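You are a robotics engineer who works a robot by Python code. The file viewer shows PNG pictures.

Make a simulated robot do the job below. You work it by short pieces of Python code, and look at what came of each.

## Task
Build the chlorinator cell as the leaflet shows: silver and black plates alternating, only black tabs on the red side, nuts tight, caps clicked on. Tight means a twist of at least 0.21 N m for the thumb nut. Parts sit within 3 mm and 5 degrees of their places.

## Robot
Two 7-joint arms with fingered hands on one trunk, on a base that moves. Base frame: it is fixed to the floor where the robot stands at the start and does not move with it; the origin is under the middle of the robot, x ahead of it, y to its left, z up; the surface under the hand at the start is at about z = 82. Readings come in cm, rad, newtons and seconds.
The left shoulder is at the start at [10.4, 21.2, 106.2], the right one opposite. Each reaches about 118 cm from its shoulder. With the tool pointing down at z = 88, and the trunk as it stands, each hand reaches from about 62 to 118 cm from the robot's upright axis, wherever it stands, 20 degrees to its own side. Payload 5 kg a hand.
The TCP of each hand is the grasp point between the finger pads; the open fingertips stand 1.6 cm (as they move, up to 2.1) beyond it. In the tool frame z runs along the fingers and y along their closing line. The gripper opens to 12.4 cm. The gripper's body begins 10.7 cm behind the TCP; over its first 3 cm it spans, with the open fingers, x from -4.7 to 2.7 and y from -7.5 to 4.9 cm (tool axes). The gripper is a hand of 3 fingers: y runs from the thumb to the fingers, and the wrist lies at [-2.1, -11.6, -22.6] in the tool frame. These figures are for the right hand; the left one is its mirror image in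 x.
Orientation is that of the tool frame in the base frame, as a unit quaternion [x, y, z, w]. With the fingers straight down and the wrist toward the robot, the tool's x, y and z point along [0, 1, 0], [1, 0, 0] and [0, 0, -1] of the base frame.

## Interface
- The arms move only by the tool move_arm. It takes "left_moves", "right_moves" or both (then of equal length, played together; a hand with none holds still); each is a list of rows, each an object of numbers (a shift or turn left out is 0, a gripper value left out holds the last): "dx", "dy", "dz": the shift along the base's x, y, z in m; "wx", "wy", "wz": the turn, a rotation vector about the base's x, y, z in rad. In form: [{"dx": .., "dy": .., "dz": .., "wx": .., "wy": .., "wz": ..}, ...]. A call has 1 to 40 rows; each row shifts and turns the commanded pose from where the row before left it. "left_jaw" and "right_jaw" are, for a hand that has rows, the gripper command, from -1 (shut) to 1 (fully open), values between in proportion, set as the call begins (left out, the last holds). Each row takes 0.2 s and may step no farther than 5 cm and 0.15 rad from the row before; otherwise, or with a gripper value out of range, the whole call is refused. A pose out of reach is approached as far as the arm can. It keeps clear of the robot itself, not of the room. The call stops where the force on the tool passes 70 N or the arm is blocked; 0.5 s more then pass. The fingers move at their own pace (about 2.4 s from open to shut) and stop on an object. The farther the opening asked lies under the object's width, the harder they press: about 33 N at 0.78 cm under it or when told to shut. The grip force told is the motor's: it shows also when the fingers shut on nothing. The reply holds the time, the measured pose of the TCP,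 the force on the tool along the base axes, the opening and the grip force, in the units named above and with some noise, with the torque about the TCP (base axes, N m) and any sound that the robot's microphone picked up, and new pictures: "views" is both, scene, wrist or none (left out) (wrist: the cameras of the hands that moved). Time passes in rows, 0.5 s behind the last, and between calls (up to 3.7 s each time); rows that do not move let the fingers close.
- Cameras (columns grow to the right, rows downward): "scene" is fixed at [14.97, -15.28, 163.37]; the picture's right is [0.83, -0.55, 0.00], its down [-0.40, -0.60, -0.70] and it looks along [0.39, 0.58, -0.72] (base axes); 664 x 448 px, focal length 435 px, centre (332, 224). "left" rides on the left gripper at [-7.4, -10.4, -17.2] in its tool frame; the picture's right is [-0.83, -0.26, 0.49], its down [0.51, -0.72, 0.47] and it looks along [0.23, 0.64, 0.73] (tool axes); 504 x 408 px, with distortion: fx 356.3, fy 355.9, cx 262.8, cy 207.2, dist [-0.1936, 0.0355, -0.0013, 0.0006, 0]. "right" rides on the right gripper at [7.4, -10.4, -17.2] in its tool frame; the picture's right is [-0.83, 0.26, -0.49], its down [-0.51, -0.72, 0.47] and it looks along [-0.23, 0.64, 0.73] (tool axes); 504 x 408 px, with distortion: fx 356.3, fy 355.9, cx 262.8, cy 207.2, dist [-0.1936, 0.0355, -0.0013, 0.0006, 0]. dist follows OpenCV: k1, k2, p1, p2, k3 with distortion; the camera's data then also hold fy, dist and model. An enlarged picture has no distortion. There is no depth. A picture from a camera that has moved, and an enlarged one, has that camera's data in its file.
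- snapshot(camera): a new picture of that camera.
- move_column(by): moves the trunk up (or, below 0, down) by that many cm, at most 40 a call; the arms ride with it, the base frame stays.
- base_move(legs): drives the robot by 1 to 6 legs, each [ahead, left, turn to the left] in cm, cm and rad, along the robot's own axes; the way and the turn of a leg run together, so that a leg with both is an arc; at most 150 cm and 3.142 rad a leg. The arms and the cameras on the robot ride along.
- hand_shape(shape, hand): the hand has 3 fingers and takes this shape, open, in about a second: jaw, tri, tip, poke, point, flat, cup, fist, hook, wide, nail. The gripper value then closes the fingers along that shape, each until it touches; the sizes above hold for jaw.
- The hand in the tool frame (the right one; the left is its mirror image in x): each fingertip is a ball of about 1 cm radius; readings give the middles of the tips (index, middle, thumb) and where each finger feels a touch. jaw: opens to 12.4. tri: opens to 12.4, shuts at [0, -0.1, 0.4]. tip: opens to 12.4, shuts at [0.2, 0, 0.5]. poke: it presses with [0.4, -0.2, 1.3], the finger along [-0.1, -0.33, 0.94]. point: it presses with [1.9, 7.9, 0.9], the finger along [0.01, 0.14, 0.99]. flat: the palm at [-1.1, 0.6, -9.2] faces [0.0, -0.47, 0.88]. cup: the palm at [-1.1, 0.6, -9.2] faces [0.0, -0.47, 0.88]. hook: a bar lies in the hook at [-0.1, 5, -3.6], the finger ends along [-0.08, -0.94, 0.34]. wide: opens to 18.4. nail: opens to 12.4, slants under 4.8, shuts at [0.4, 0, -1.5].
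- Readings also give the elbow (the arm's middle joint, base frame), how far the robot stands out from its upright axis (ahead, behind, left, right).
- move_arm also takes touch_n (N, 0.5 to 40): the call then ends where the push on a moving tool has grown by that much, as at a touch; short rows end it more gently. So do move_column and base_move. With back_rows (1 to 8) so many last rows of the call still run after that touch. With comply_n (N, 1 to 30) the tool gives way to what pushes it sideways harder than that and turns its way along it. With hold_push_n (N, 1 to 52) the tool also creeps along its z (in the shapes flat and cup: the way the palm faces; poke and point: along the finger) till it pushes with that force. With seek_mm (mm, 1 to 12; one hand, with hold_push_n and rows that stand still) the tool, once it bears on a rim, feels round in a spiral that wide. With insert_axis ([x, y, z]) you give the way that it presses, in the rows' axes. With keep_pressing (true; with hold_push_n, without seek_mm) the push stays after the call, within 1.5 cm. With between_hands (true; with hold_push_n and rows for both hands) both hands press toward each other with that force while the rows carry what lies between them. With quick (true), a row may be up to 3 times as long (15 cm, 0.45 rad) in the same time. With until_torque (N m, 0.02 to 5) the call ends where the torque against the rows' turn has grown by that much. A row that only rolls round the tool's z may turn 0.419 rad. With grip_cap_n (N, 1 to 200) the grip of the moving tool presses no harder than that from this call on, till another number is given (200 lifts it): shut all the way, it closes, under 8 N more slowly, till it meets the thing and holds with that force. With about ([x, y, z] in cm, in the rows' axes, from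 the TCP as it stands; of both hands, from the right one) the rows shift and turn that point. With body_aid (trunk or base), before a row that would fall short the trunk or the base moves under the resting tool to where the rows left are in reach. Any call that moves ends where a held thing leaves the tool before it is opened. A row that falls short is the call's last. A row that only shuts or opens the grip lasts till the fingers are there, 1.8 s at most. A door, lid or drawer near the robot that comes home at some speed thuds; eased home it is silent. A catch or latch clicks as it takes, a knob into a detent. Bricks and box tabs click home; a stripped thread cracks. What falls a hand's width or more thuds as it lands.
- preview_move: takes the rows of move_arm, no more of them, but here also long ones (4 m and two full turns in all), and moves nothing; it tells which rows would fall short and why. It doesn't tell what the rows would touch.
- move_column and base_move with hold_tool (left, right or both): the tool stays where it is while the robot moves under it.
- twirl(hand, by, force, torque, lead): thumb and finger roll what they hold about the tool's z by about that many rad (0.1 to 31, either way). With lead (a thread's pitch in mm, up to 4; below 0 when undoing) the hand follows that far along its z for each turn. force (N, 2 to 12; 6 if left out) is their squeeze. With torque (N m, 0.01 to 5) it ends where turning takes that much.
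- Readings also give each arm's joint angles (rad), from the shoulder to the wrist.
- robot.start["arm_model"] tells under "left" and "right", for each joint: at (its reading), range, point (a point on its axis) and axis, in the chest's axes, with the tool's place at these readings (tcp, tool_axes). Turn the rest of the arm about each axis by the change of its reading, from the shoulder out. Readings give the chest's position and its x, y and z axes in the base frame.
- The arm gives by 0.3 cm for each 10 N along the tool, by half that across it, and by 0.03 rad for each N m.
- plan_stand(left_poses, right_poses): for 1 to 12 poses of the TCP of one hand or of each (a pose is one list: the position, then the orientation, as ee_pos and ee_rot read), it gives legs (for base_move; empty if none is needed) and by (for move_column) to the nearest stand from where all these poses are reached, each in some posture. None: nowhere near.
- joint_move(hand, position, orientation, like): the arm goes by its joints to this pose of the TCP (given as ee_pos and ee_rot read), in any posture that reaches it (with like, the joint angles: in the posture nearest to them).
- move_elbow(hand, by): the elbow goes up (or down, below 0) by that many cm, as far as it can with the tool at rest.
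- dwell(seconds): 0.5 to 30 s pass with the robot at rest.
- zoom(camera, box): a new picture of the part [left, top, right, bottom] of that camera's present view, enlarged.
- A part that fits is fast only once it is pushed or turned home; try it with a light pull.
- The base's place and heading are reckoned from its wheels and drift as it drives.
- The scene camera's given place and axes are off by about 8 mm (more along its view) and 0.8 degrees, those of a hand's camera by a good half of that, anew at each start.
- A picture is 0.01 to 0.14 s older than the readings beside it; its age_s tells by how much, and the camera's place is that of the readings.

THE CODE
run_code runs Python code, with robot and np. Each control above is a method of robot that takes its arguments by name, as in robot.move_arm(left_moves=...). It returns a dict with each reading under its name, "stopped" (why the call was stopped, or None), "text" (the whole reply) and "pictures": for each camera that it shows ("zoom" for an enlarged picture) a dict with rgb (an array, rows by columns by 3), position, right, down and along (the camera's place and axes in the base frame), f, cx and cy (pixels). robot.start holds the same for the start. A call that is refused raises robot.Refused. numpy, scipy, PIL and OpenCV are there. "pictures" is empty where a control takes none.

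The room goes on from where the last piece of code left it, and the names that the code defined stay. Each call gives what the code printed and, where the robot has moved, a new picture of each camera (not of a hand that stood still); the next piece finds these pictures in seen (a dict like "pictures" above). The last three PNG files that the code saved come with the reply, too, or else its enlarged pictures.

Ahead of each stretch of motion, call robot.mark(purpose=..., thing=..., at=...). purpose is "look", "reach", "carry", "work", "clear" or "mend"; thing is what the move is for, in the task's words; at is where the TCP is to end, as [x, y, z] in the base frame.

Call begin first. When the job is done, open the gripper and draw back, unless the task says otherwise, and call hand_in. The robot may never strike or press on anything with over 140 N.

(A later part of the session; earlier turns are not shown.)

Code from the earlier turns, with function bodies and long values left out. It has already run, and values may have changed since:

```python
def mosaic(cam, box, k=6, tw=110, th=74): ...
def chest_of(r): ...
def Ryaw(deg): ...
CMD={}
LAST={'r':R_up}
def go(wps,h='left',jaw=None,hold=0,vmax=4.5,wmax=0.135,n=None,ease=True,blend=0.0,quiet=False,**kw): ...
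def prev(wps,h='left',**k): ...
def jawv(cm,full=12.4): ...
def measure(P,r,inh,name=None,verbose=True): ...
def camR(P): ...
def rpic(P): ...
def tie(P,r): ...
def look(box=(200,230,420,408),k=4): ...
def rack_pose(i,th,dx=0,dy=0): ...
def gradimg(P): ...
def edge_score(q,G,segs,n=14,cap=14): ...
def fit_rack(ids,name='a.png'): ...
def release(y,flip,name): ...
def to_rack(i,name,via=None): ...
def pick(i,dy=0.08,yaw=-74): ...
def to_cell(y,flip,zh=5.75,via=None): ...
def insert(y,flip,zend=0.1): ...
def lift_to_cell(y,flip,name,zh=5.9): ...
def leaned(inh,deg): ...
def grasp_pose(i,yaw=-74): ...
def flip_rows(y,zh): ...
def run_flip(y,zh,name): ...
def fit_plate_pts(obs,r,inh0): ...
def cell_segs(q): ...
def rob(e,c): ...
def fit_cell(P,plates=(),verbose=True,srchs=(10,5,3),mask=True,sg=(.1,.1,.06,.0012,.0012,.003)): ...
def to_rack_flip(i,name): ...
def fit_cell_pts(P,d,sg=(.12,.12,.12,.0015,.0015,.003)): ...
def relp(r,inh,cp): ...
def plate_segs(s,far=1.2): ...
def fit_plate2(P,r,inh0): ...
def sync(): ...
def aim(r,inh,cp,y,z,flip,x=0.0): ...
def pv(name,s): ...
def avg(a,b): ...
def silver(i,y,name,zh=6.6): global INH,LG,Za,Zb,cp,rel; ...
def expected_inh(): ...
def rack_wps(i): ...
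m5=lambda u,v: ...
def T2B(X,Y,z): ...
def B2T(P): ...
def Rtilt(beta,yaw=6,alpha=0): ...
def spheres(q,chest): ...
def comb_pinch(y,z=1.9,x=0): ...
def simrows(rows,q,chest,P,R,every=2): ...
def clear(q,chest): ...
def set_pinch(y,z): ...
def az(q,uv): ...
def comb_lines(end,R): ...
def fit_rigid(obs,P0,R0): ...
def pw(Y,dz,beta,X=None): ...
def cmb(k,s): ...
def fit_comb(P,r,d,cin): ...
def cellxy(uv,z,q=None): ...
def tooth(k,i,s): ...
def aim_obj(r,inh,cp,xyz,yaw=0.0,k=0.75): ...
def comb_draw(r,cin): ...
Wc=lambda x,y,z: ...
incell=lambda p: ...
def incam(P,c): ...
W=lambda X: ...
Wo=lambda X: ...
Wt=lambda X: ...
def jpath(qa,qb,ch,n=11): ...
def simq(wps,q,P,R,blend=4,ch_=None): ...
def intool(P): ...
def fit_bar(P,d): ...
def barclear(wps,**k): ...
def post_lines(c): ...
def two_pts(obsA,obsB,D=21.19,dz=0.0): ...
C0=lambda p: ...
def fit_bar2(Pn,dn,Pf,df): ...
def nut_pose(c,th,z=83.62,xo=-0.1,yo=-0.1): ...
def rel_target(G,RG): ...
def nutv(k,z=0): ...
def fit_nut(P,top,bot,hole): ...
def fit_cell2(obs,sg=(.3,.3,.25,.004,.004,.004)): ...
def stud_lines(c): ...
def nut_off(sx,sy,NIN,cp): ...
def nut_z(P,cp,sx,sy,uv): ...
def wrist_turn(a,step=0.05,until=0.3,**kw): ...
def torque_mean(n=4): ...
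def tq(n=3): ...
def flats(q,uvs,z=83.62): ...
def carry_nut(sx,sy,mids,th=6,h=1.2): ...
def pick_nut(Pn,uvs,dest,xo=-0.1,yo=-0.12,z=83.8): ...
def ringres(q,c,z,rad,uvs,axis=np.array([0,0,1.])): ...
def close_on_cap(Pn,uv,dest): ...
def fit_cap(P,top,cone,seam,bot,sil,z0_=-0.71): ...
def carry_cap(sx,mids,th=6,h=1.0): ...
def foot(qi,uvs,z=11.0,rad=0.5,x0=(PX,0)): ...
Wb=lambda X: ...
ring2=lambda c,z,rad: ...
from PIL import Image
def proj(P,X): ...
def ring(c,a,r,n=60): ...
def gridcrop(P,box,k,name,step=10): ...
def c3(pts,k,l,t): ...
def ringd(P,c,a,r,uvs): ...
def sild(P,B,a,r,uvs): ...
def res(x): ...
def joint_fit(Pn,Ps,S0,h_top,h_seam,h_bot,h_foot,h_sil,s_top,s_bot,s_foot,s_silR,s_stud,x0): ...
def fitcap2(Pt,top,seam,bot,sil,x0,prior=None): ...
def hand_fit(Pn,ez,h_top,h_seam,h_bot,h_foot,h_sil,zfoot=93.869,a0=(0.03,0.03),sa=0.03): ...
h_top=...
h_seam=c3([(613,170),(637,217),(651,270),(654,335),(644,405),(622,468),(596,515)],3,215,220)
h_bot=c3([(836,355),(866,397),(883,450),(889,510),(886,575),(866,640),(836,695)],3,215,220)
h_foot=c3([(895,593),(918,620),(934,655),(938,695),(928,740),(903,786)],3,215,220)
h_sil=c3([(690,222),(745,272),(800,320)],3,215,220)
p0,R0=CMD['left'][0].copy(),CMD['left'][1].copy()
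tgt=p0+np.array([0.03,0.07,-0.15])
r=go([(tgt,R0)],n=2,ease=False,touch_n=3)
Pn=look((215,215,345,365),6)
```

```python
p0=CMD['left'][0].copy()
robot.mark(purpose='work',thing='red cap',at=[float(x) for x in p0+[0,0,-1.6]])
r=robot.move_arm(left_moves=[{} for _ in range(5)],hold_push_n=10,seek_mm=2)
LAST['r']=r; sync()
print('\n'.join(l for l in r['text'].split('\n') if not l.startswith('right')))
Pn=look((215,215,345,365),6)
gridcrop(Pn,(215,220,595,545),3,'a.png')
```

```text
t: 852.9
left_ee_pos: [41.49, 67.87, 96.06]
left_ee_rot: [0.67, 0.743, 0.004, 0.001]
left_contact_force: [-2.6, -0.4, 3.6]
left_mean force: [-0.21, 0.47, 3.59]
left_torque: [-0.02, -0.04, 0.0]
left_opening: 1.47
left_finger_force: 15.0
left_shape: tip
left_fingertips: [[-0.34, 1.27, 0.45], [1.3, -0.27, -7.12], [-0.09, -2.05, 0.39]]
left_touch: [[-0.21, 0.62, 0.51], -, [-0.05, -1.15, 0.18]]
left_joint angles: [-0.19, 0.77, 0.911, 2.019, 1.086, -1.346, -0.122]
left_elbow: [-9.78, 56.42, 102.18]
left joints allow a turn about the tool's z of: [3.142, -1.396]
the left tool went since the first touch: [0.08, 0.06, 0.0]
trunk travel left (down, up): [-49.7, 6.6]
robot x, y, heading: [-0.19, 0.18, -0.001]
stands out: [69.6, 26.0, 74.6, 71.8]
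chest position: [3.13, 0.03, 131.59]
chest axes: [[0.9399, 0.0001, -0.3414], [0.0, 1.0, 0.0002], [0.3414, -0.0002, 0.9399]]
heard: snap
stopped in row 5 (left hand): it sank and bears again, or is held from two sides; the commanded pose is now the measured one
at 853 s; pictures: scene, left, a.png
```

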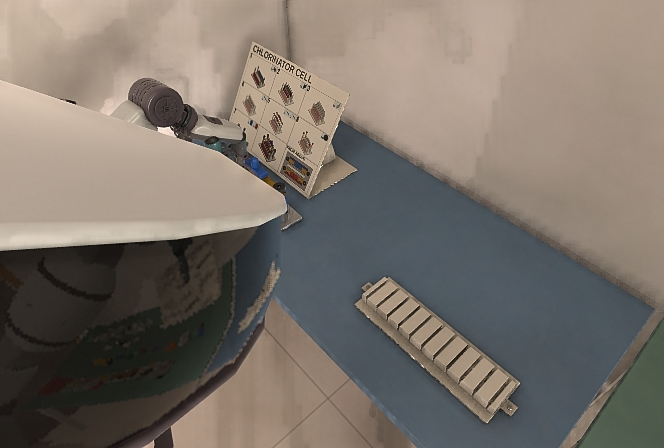

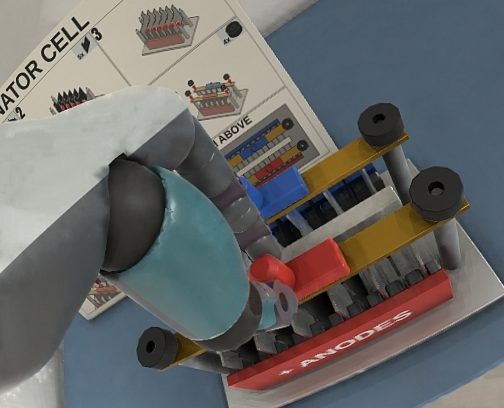

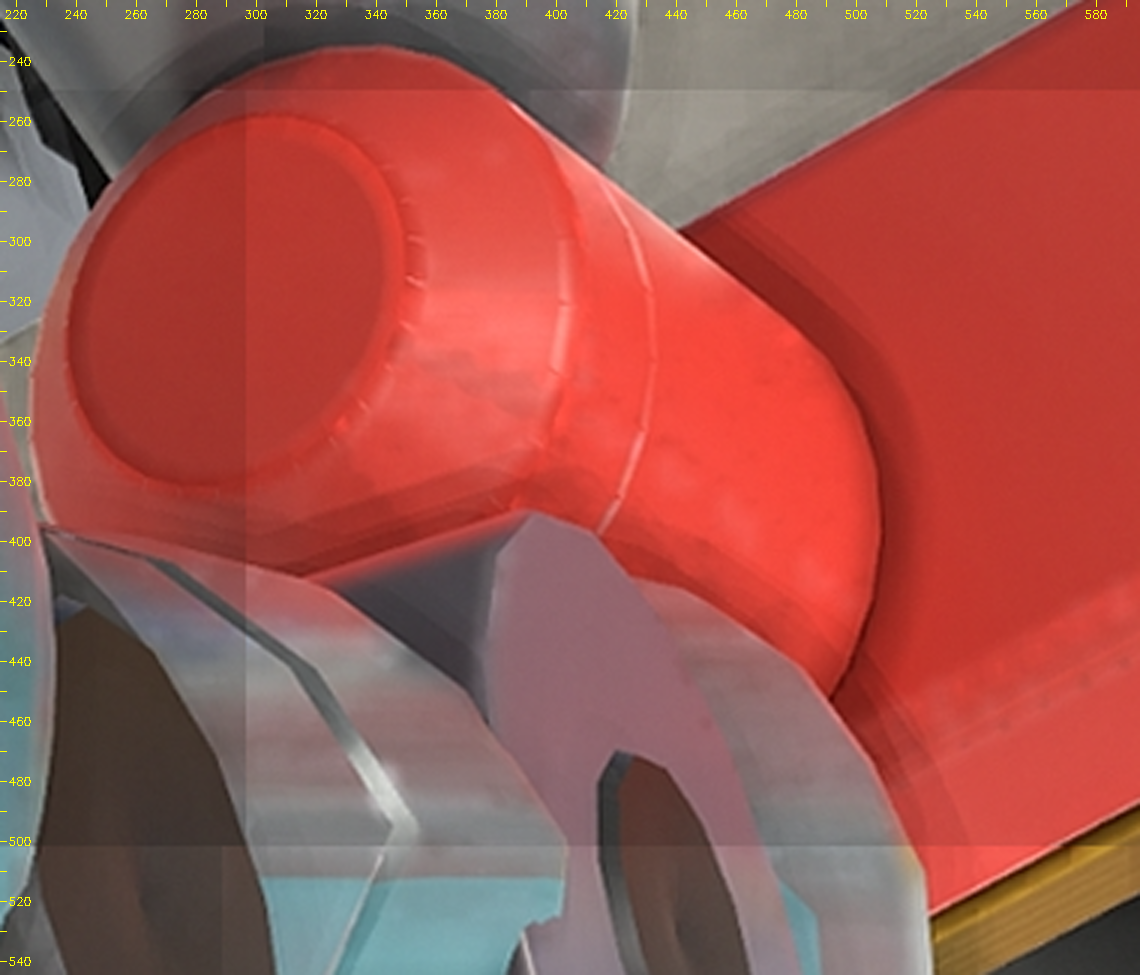

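```python
p0,R0=CMD['left'][0].copy(),CMD['left'][1].copy()
robot.mark(purpose='work',thing='red cap',at=[float(x) for x in p0+[0,0,0.2]])
r=go([(p0+[0,0,0.45],R0)],n=9,ease=False,touch_n=4.5)
print([l for l in r['text'].split('\n') if 'heard' in l])
Pn=look((215,215,345,365),6)
gridcrop(Pn,(215,220,595,545),3,'a.png')
Pc,Rc=CMD['left'][0].copy(),CMD['left'][1].copy()
for end,yaw in (((40,62,112),0),((38,66,110),5),((42,58,114),-5)):
    wps=[(Pc+[0,0,6.0],Rc),(np.array(end,float),Ryaw(yaw))]
    simq(wps,np.array(r['left_joint angles']),Pc,Rc,blend=2.5,ch_=chest_of(r)); prev(wps)
```

```text
left t 855.2 pos [41.52 67.9  96.11] rpy [ 0.15 -0.33  5.91] cmd [41.52 67.9  96.11] F [-2.4, 0.3, -1.9] T [0.01, -0.06, -0.05] open 1.46 gf 14.6 stopped stopped in row 9 (left hand): the force on the tool changed by as much as was asked; the commanded pose now lies on the row's line, as far along as the tool got
   >> left_touch: [[-0.21, 0.71, 0.43], -, [-0.21, -1.2, 0.2]]
   >> left joints allow a turn about the tool's z of: [3.142, -1.396]
   >> stopped in row 9 (left hand): the force on the tool changed by as much as was asked; the commanded pose now lies on the row's line, as far along as the tool got
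[]
  end q [-0.16  0.92  1.11  2.18  1.3  -1.61  0.01] elbow [ -6.  61. 107.] min clear leaf/wall/table/cell [19.  45.9 12.6  5.1] margin 0.34 max step 0.06 rows 6
every row is in reach
left fingertips at the last pose, as now bent (base frame): [[41.3, 61.8, 111.5], [39.7, 63.3, 119.1], [38.0, 62.0, 111.7]]
  end q [-0.19  0.87  1.15  2.13  1.25 -1.6  -0.02] elbow [ -8.  60. 106.] min clear leaf/wall/table/cell [18.9 45.9 12.5  4.9] margin 0.38 max step 0.07 rows 6
every row is in reach
left fingertips at the last pose, as now bent (base frame): [[39.3, 65.9, 109.4], [37.6, 67.2, 117.0], [36.0, 65.8, 109.6]]
  end q [-0.12  0.99  1.06  2.21  1.35 -1.61  0.05] elbow [ -4.  63. 109.] min clear leaf/wall/table/cell [19.  45.9 12.6  5.1] margin 0.31 max step 0.06 rows 7
every row is in reach
left fingertips at the last pose, as now bent (base frame): [[43.3, 57.7, 113.4], [41.8, 59.3, 121.0], [40.0, 58.2, 113.6]]
at 855 s; pictures: scene, a.png
```

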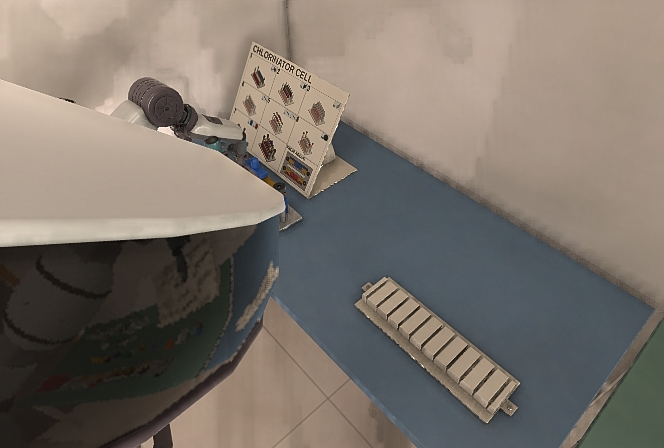

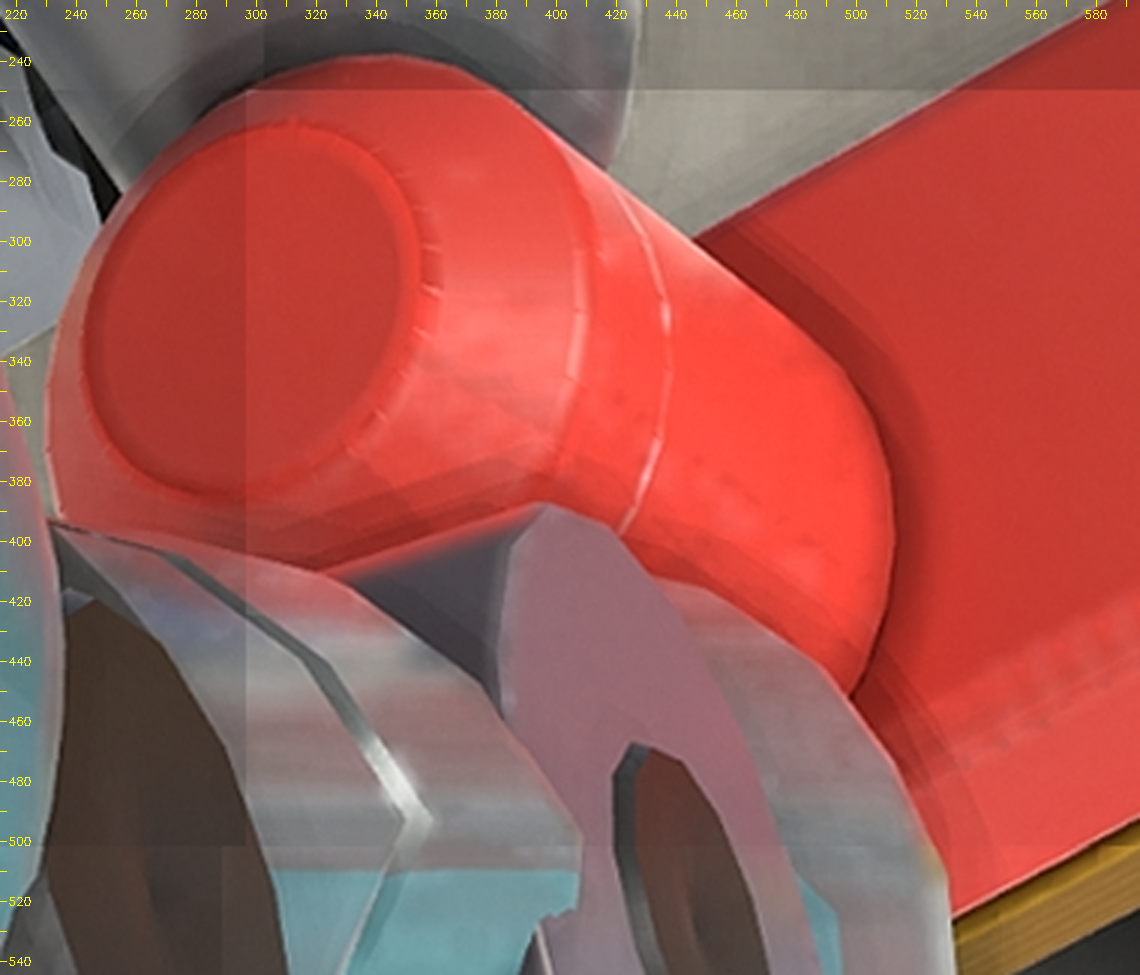

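```python
end=np.array([37.,68.,112.])
robot.mark(purpose='clear',thing='red cap',at=[float(x) for x in end])
r=go([(Pc,Rc)],n=3,jaw=jawv(3.4))
assert r['left_opening']>2.7
r=go([(Pc+[0,0,4.5],Rc)],vmax=2.0)
r=go([(Pc+[-1,0,8],Rc),(end,Rc)],blend=2,jaw=1.0,vmax=2.0,hold=2,grip_cap_n=200)
print(r['left_opening'],[l for l in r['text'].split('\n') if 'heard' in l])
Pw=look((180,150,500,405),3); Image.fromarray(Pw['rgb']).save('a.png')
Ps=robot.zoom(camera='scene',box=[205,120,335,240])['pictures']['zoom']
Image.fromarray(Ps['rgb']).save('b.png')
```

```text
left t 857.4 pos [41.51 67.91 96.09] rpy [ 0.15 -0.33  5.91] cmd [41.52 67.9  96.11] F [0.5, -0.3, 0.1] T [-0.02, 0.01, -0.01] open 3.37 gf 0.1 stopped None
   >> left joints allow a turn about the tool's z of: [3.142, -1.396]
left t 858.7 pos [ 41.52  67.83 100.54] rpy [ 0.14 -0.33  6.08] cmd [ 41.52  67.9  100.61] F [0.2, 0.1, 0.5] T [-0.01, 0.0, 0.0] open 3.37 gf 0.2 stopped None
   >> left joints allow a turn about the tool's z of: [3.142, -1.396]
left t 861.0 pos [ 37.15  68.21 111.92] rpy [ 0.23 -0.26  5.84] cmd [ 37.  68. 112.] F [0.1, -0.1, -0.9] T [-0.02, 0.02, 0.01] open 10.89 gf 0.1 stopped None
   >> left joints allow a turn about the tool's z of: [2.094, -1.745]
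10.89 []
at 867 s; pictures: scene, left, a.png, b.png
```

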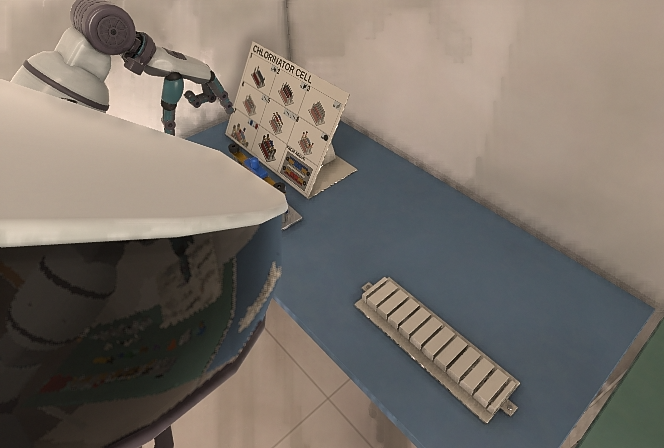

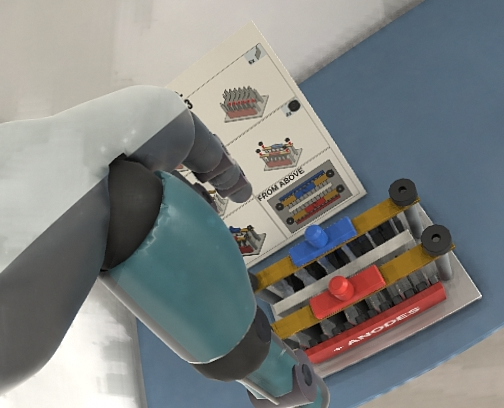

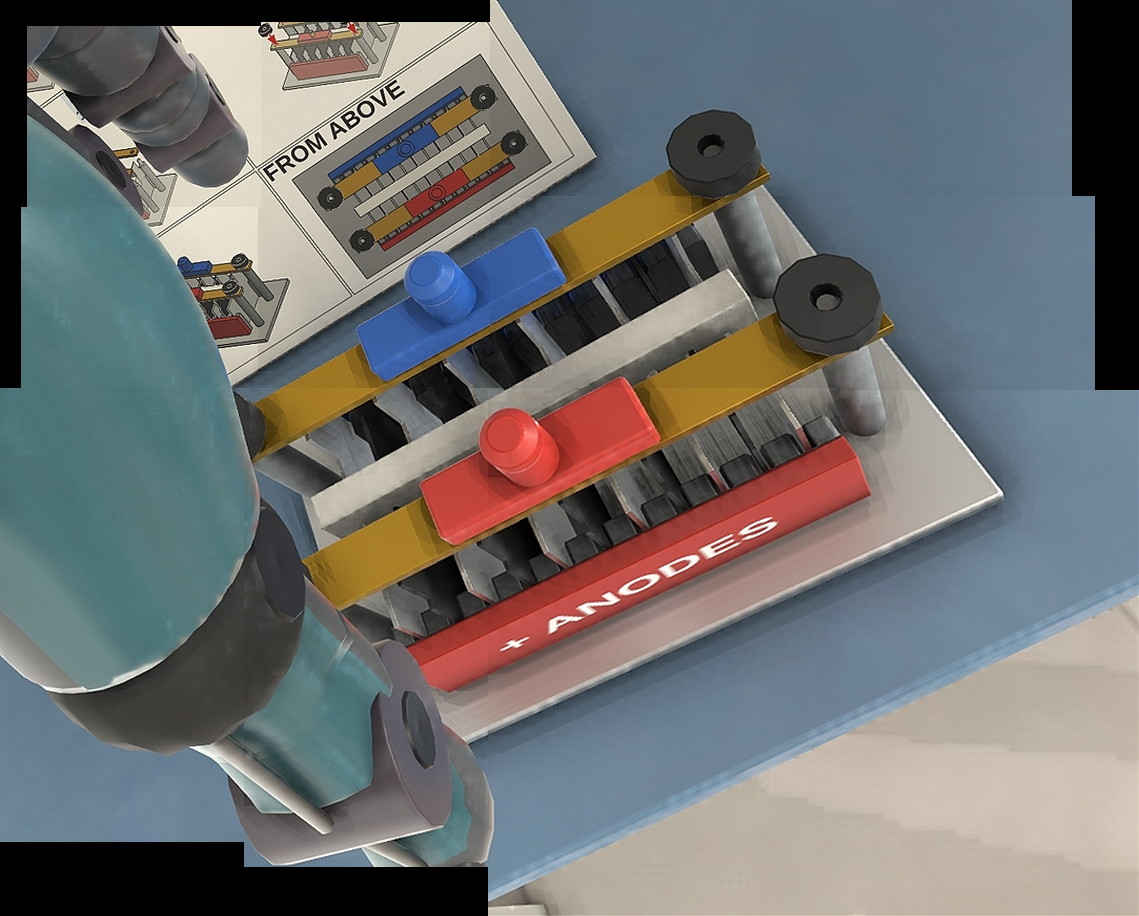

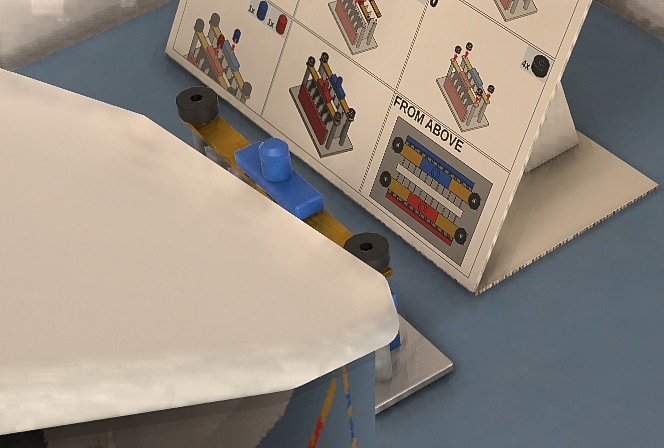

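```python
Pl=mosaic('scene',(222,38,352,200),6)
Image.fromarray(Pl['rgb']).save('a.png')
Pw=look((250,170,490,390),5); Image.fromarray(Pw['rgb']).save('b.png')
Ps=robot.zoom(camera='scene',box=[340,265,535,435])['pictures']['zoom']
Image.fromarray(Ps['rgb']).save('c.png')
```

```text
Traceback (most recent call last):
  File "code251", line 1, in <module>
    Pl=mosaic('scene',(222,38,352,200),6)
  File "code6", line 37, in mosaic
    P=dict(S0['scene']);P['f']=S0['scene']['f']*k;P['cx']=(332-l)*k;P['cy']=(224-t)*k
           ~~^^^^^^^^^
IndexError: only integers, slices (`:`), ellipsis (`...`), numpy.newaxis (`None`) and integer or boolean arrays are valid indices
at 867 s; pictures: none, as the robot has not moved
```

```python
A=robot.zoom(camera='scene',box=[222,38,352,125])['pictures']['zoom']['rgb']
B=robot.zoom(camera='scene',box=[222,113,352,200])['pictures']['zoom']['rgb']
Image.fromarray(np.vstack([A,B])).save('a.png')
Pw=look((250,170,490,390),5); Image.fromarray(Pw['rgb']).save('b.png')
Ps=robot.zoom(camera='scene',box=[340,265,535,435])['pictures']['zoom']
Image.fromarray(Ps['rgb']).save('c.png')
```

```text
at 878 s; pictures: a.png, b.png, c.png
```

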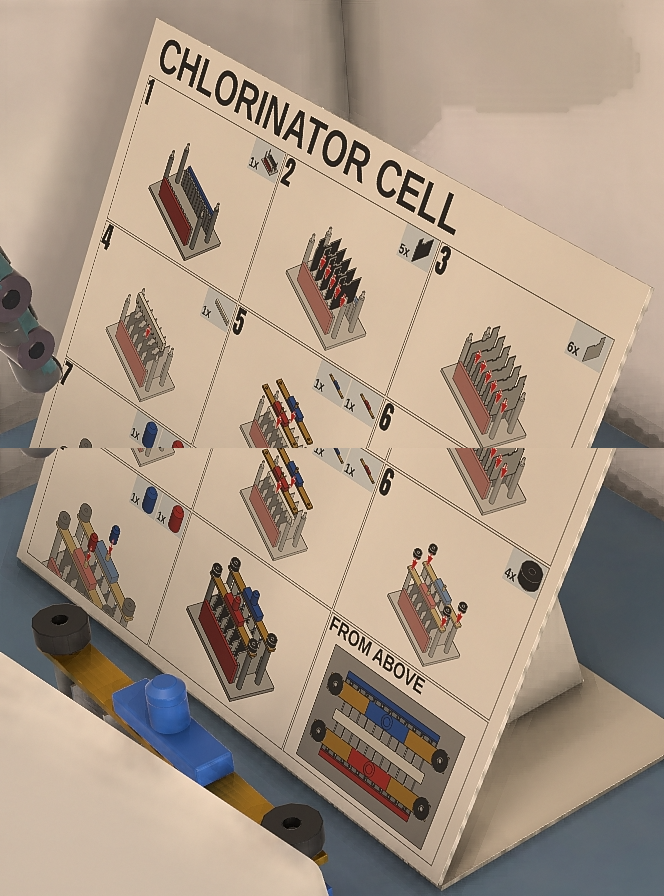

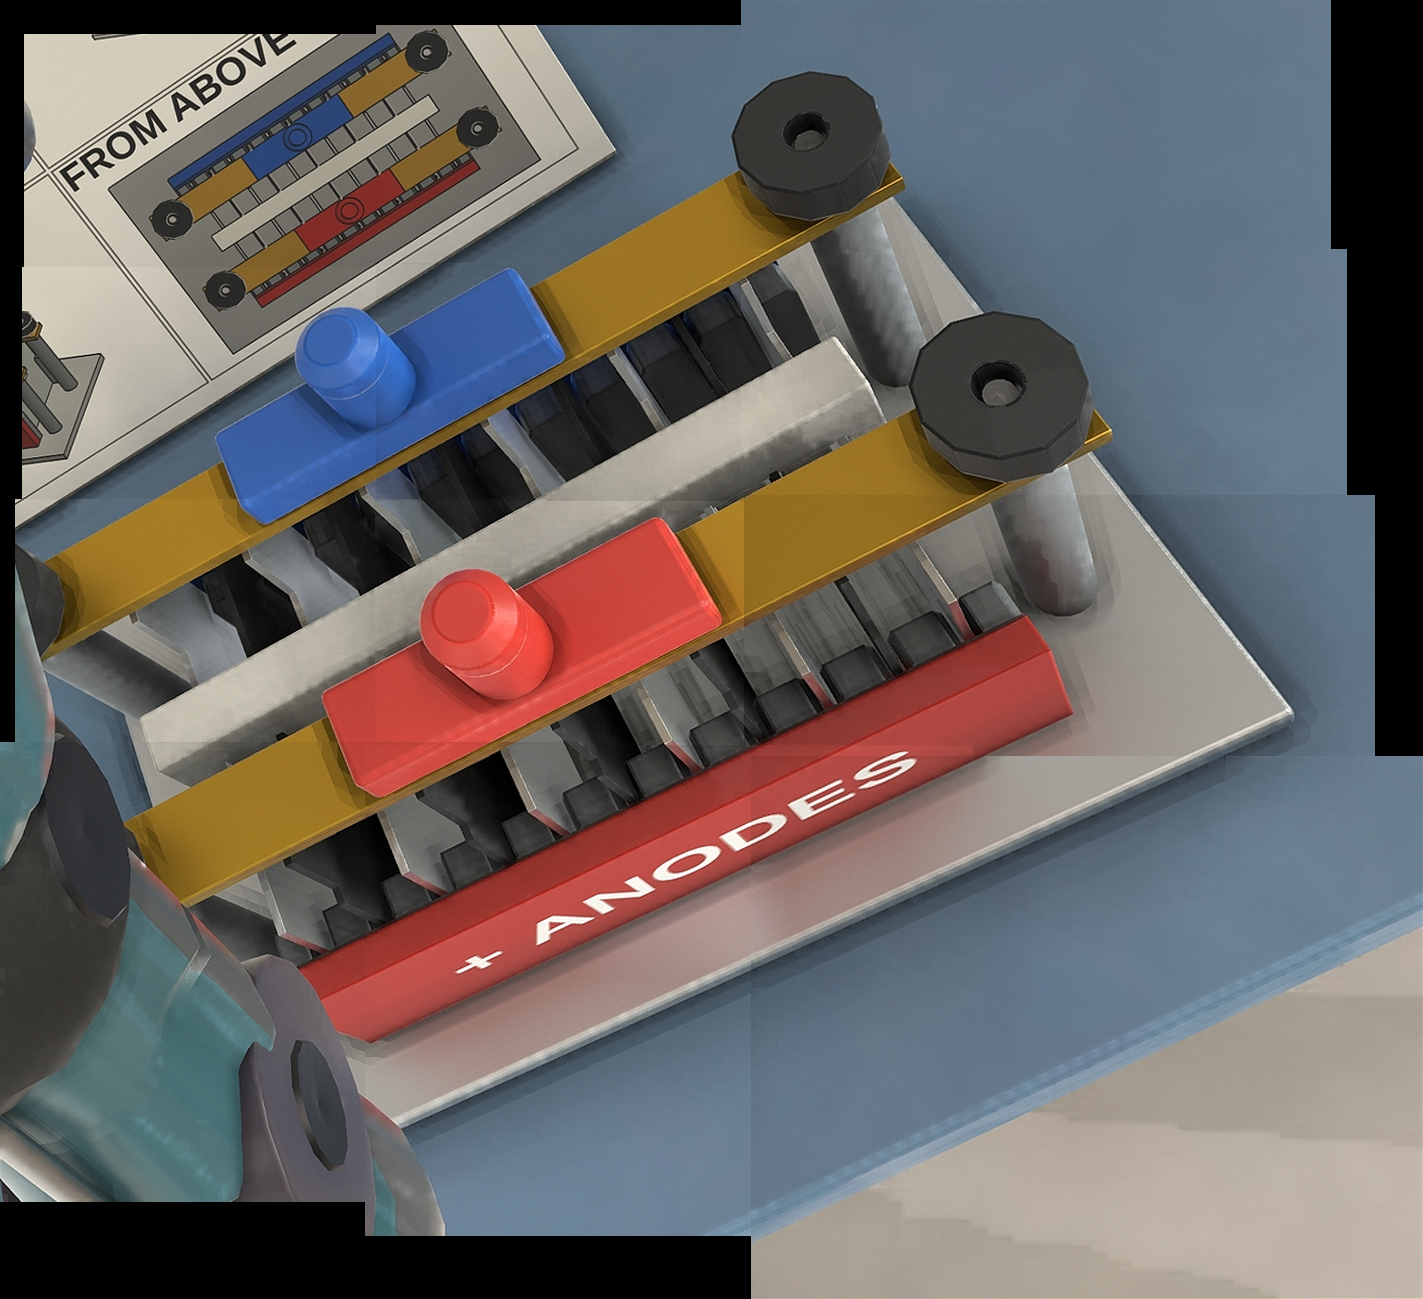

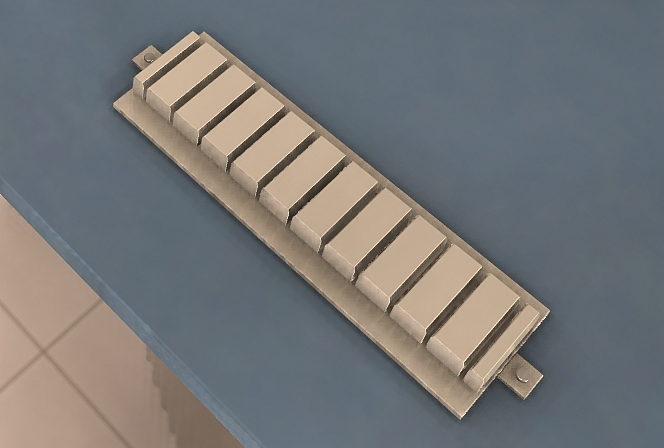

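Request:
hand_in()

```text
Handed in.
```

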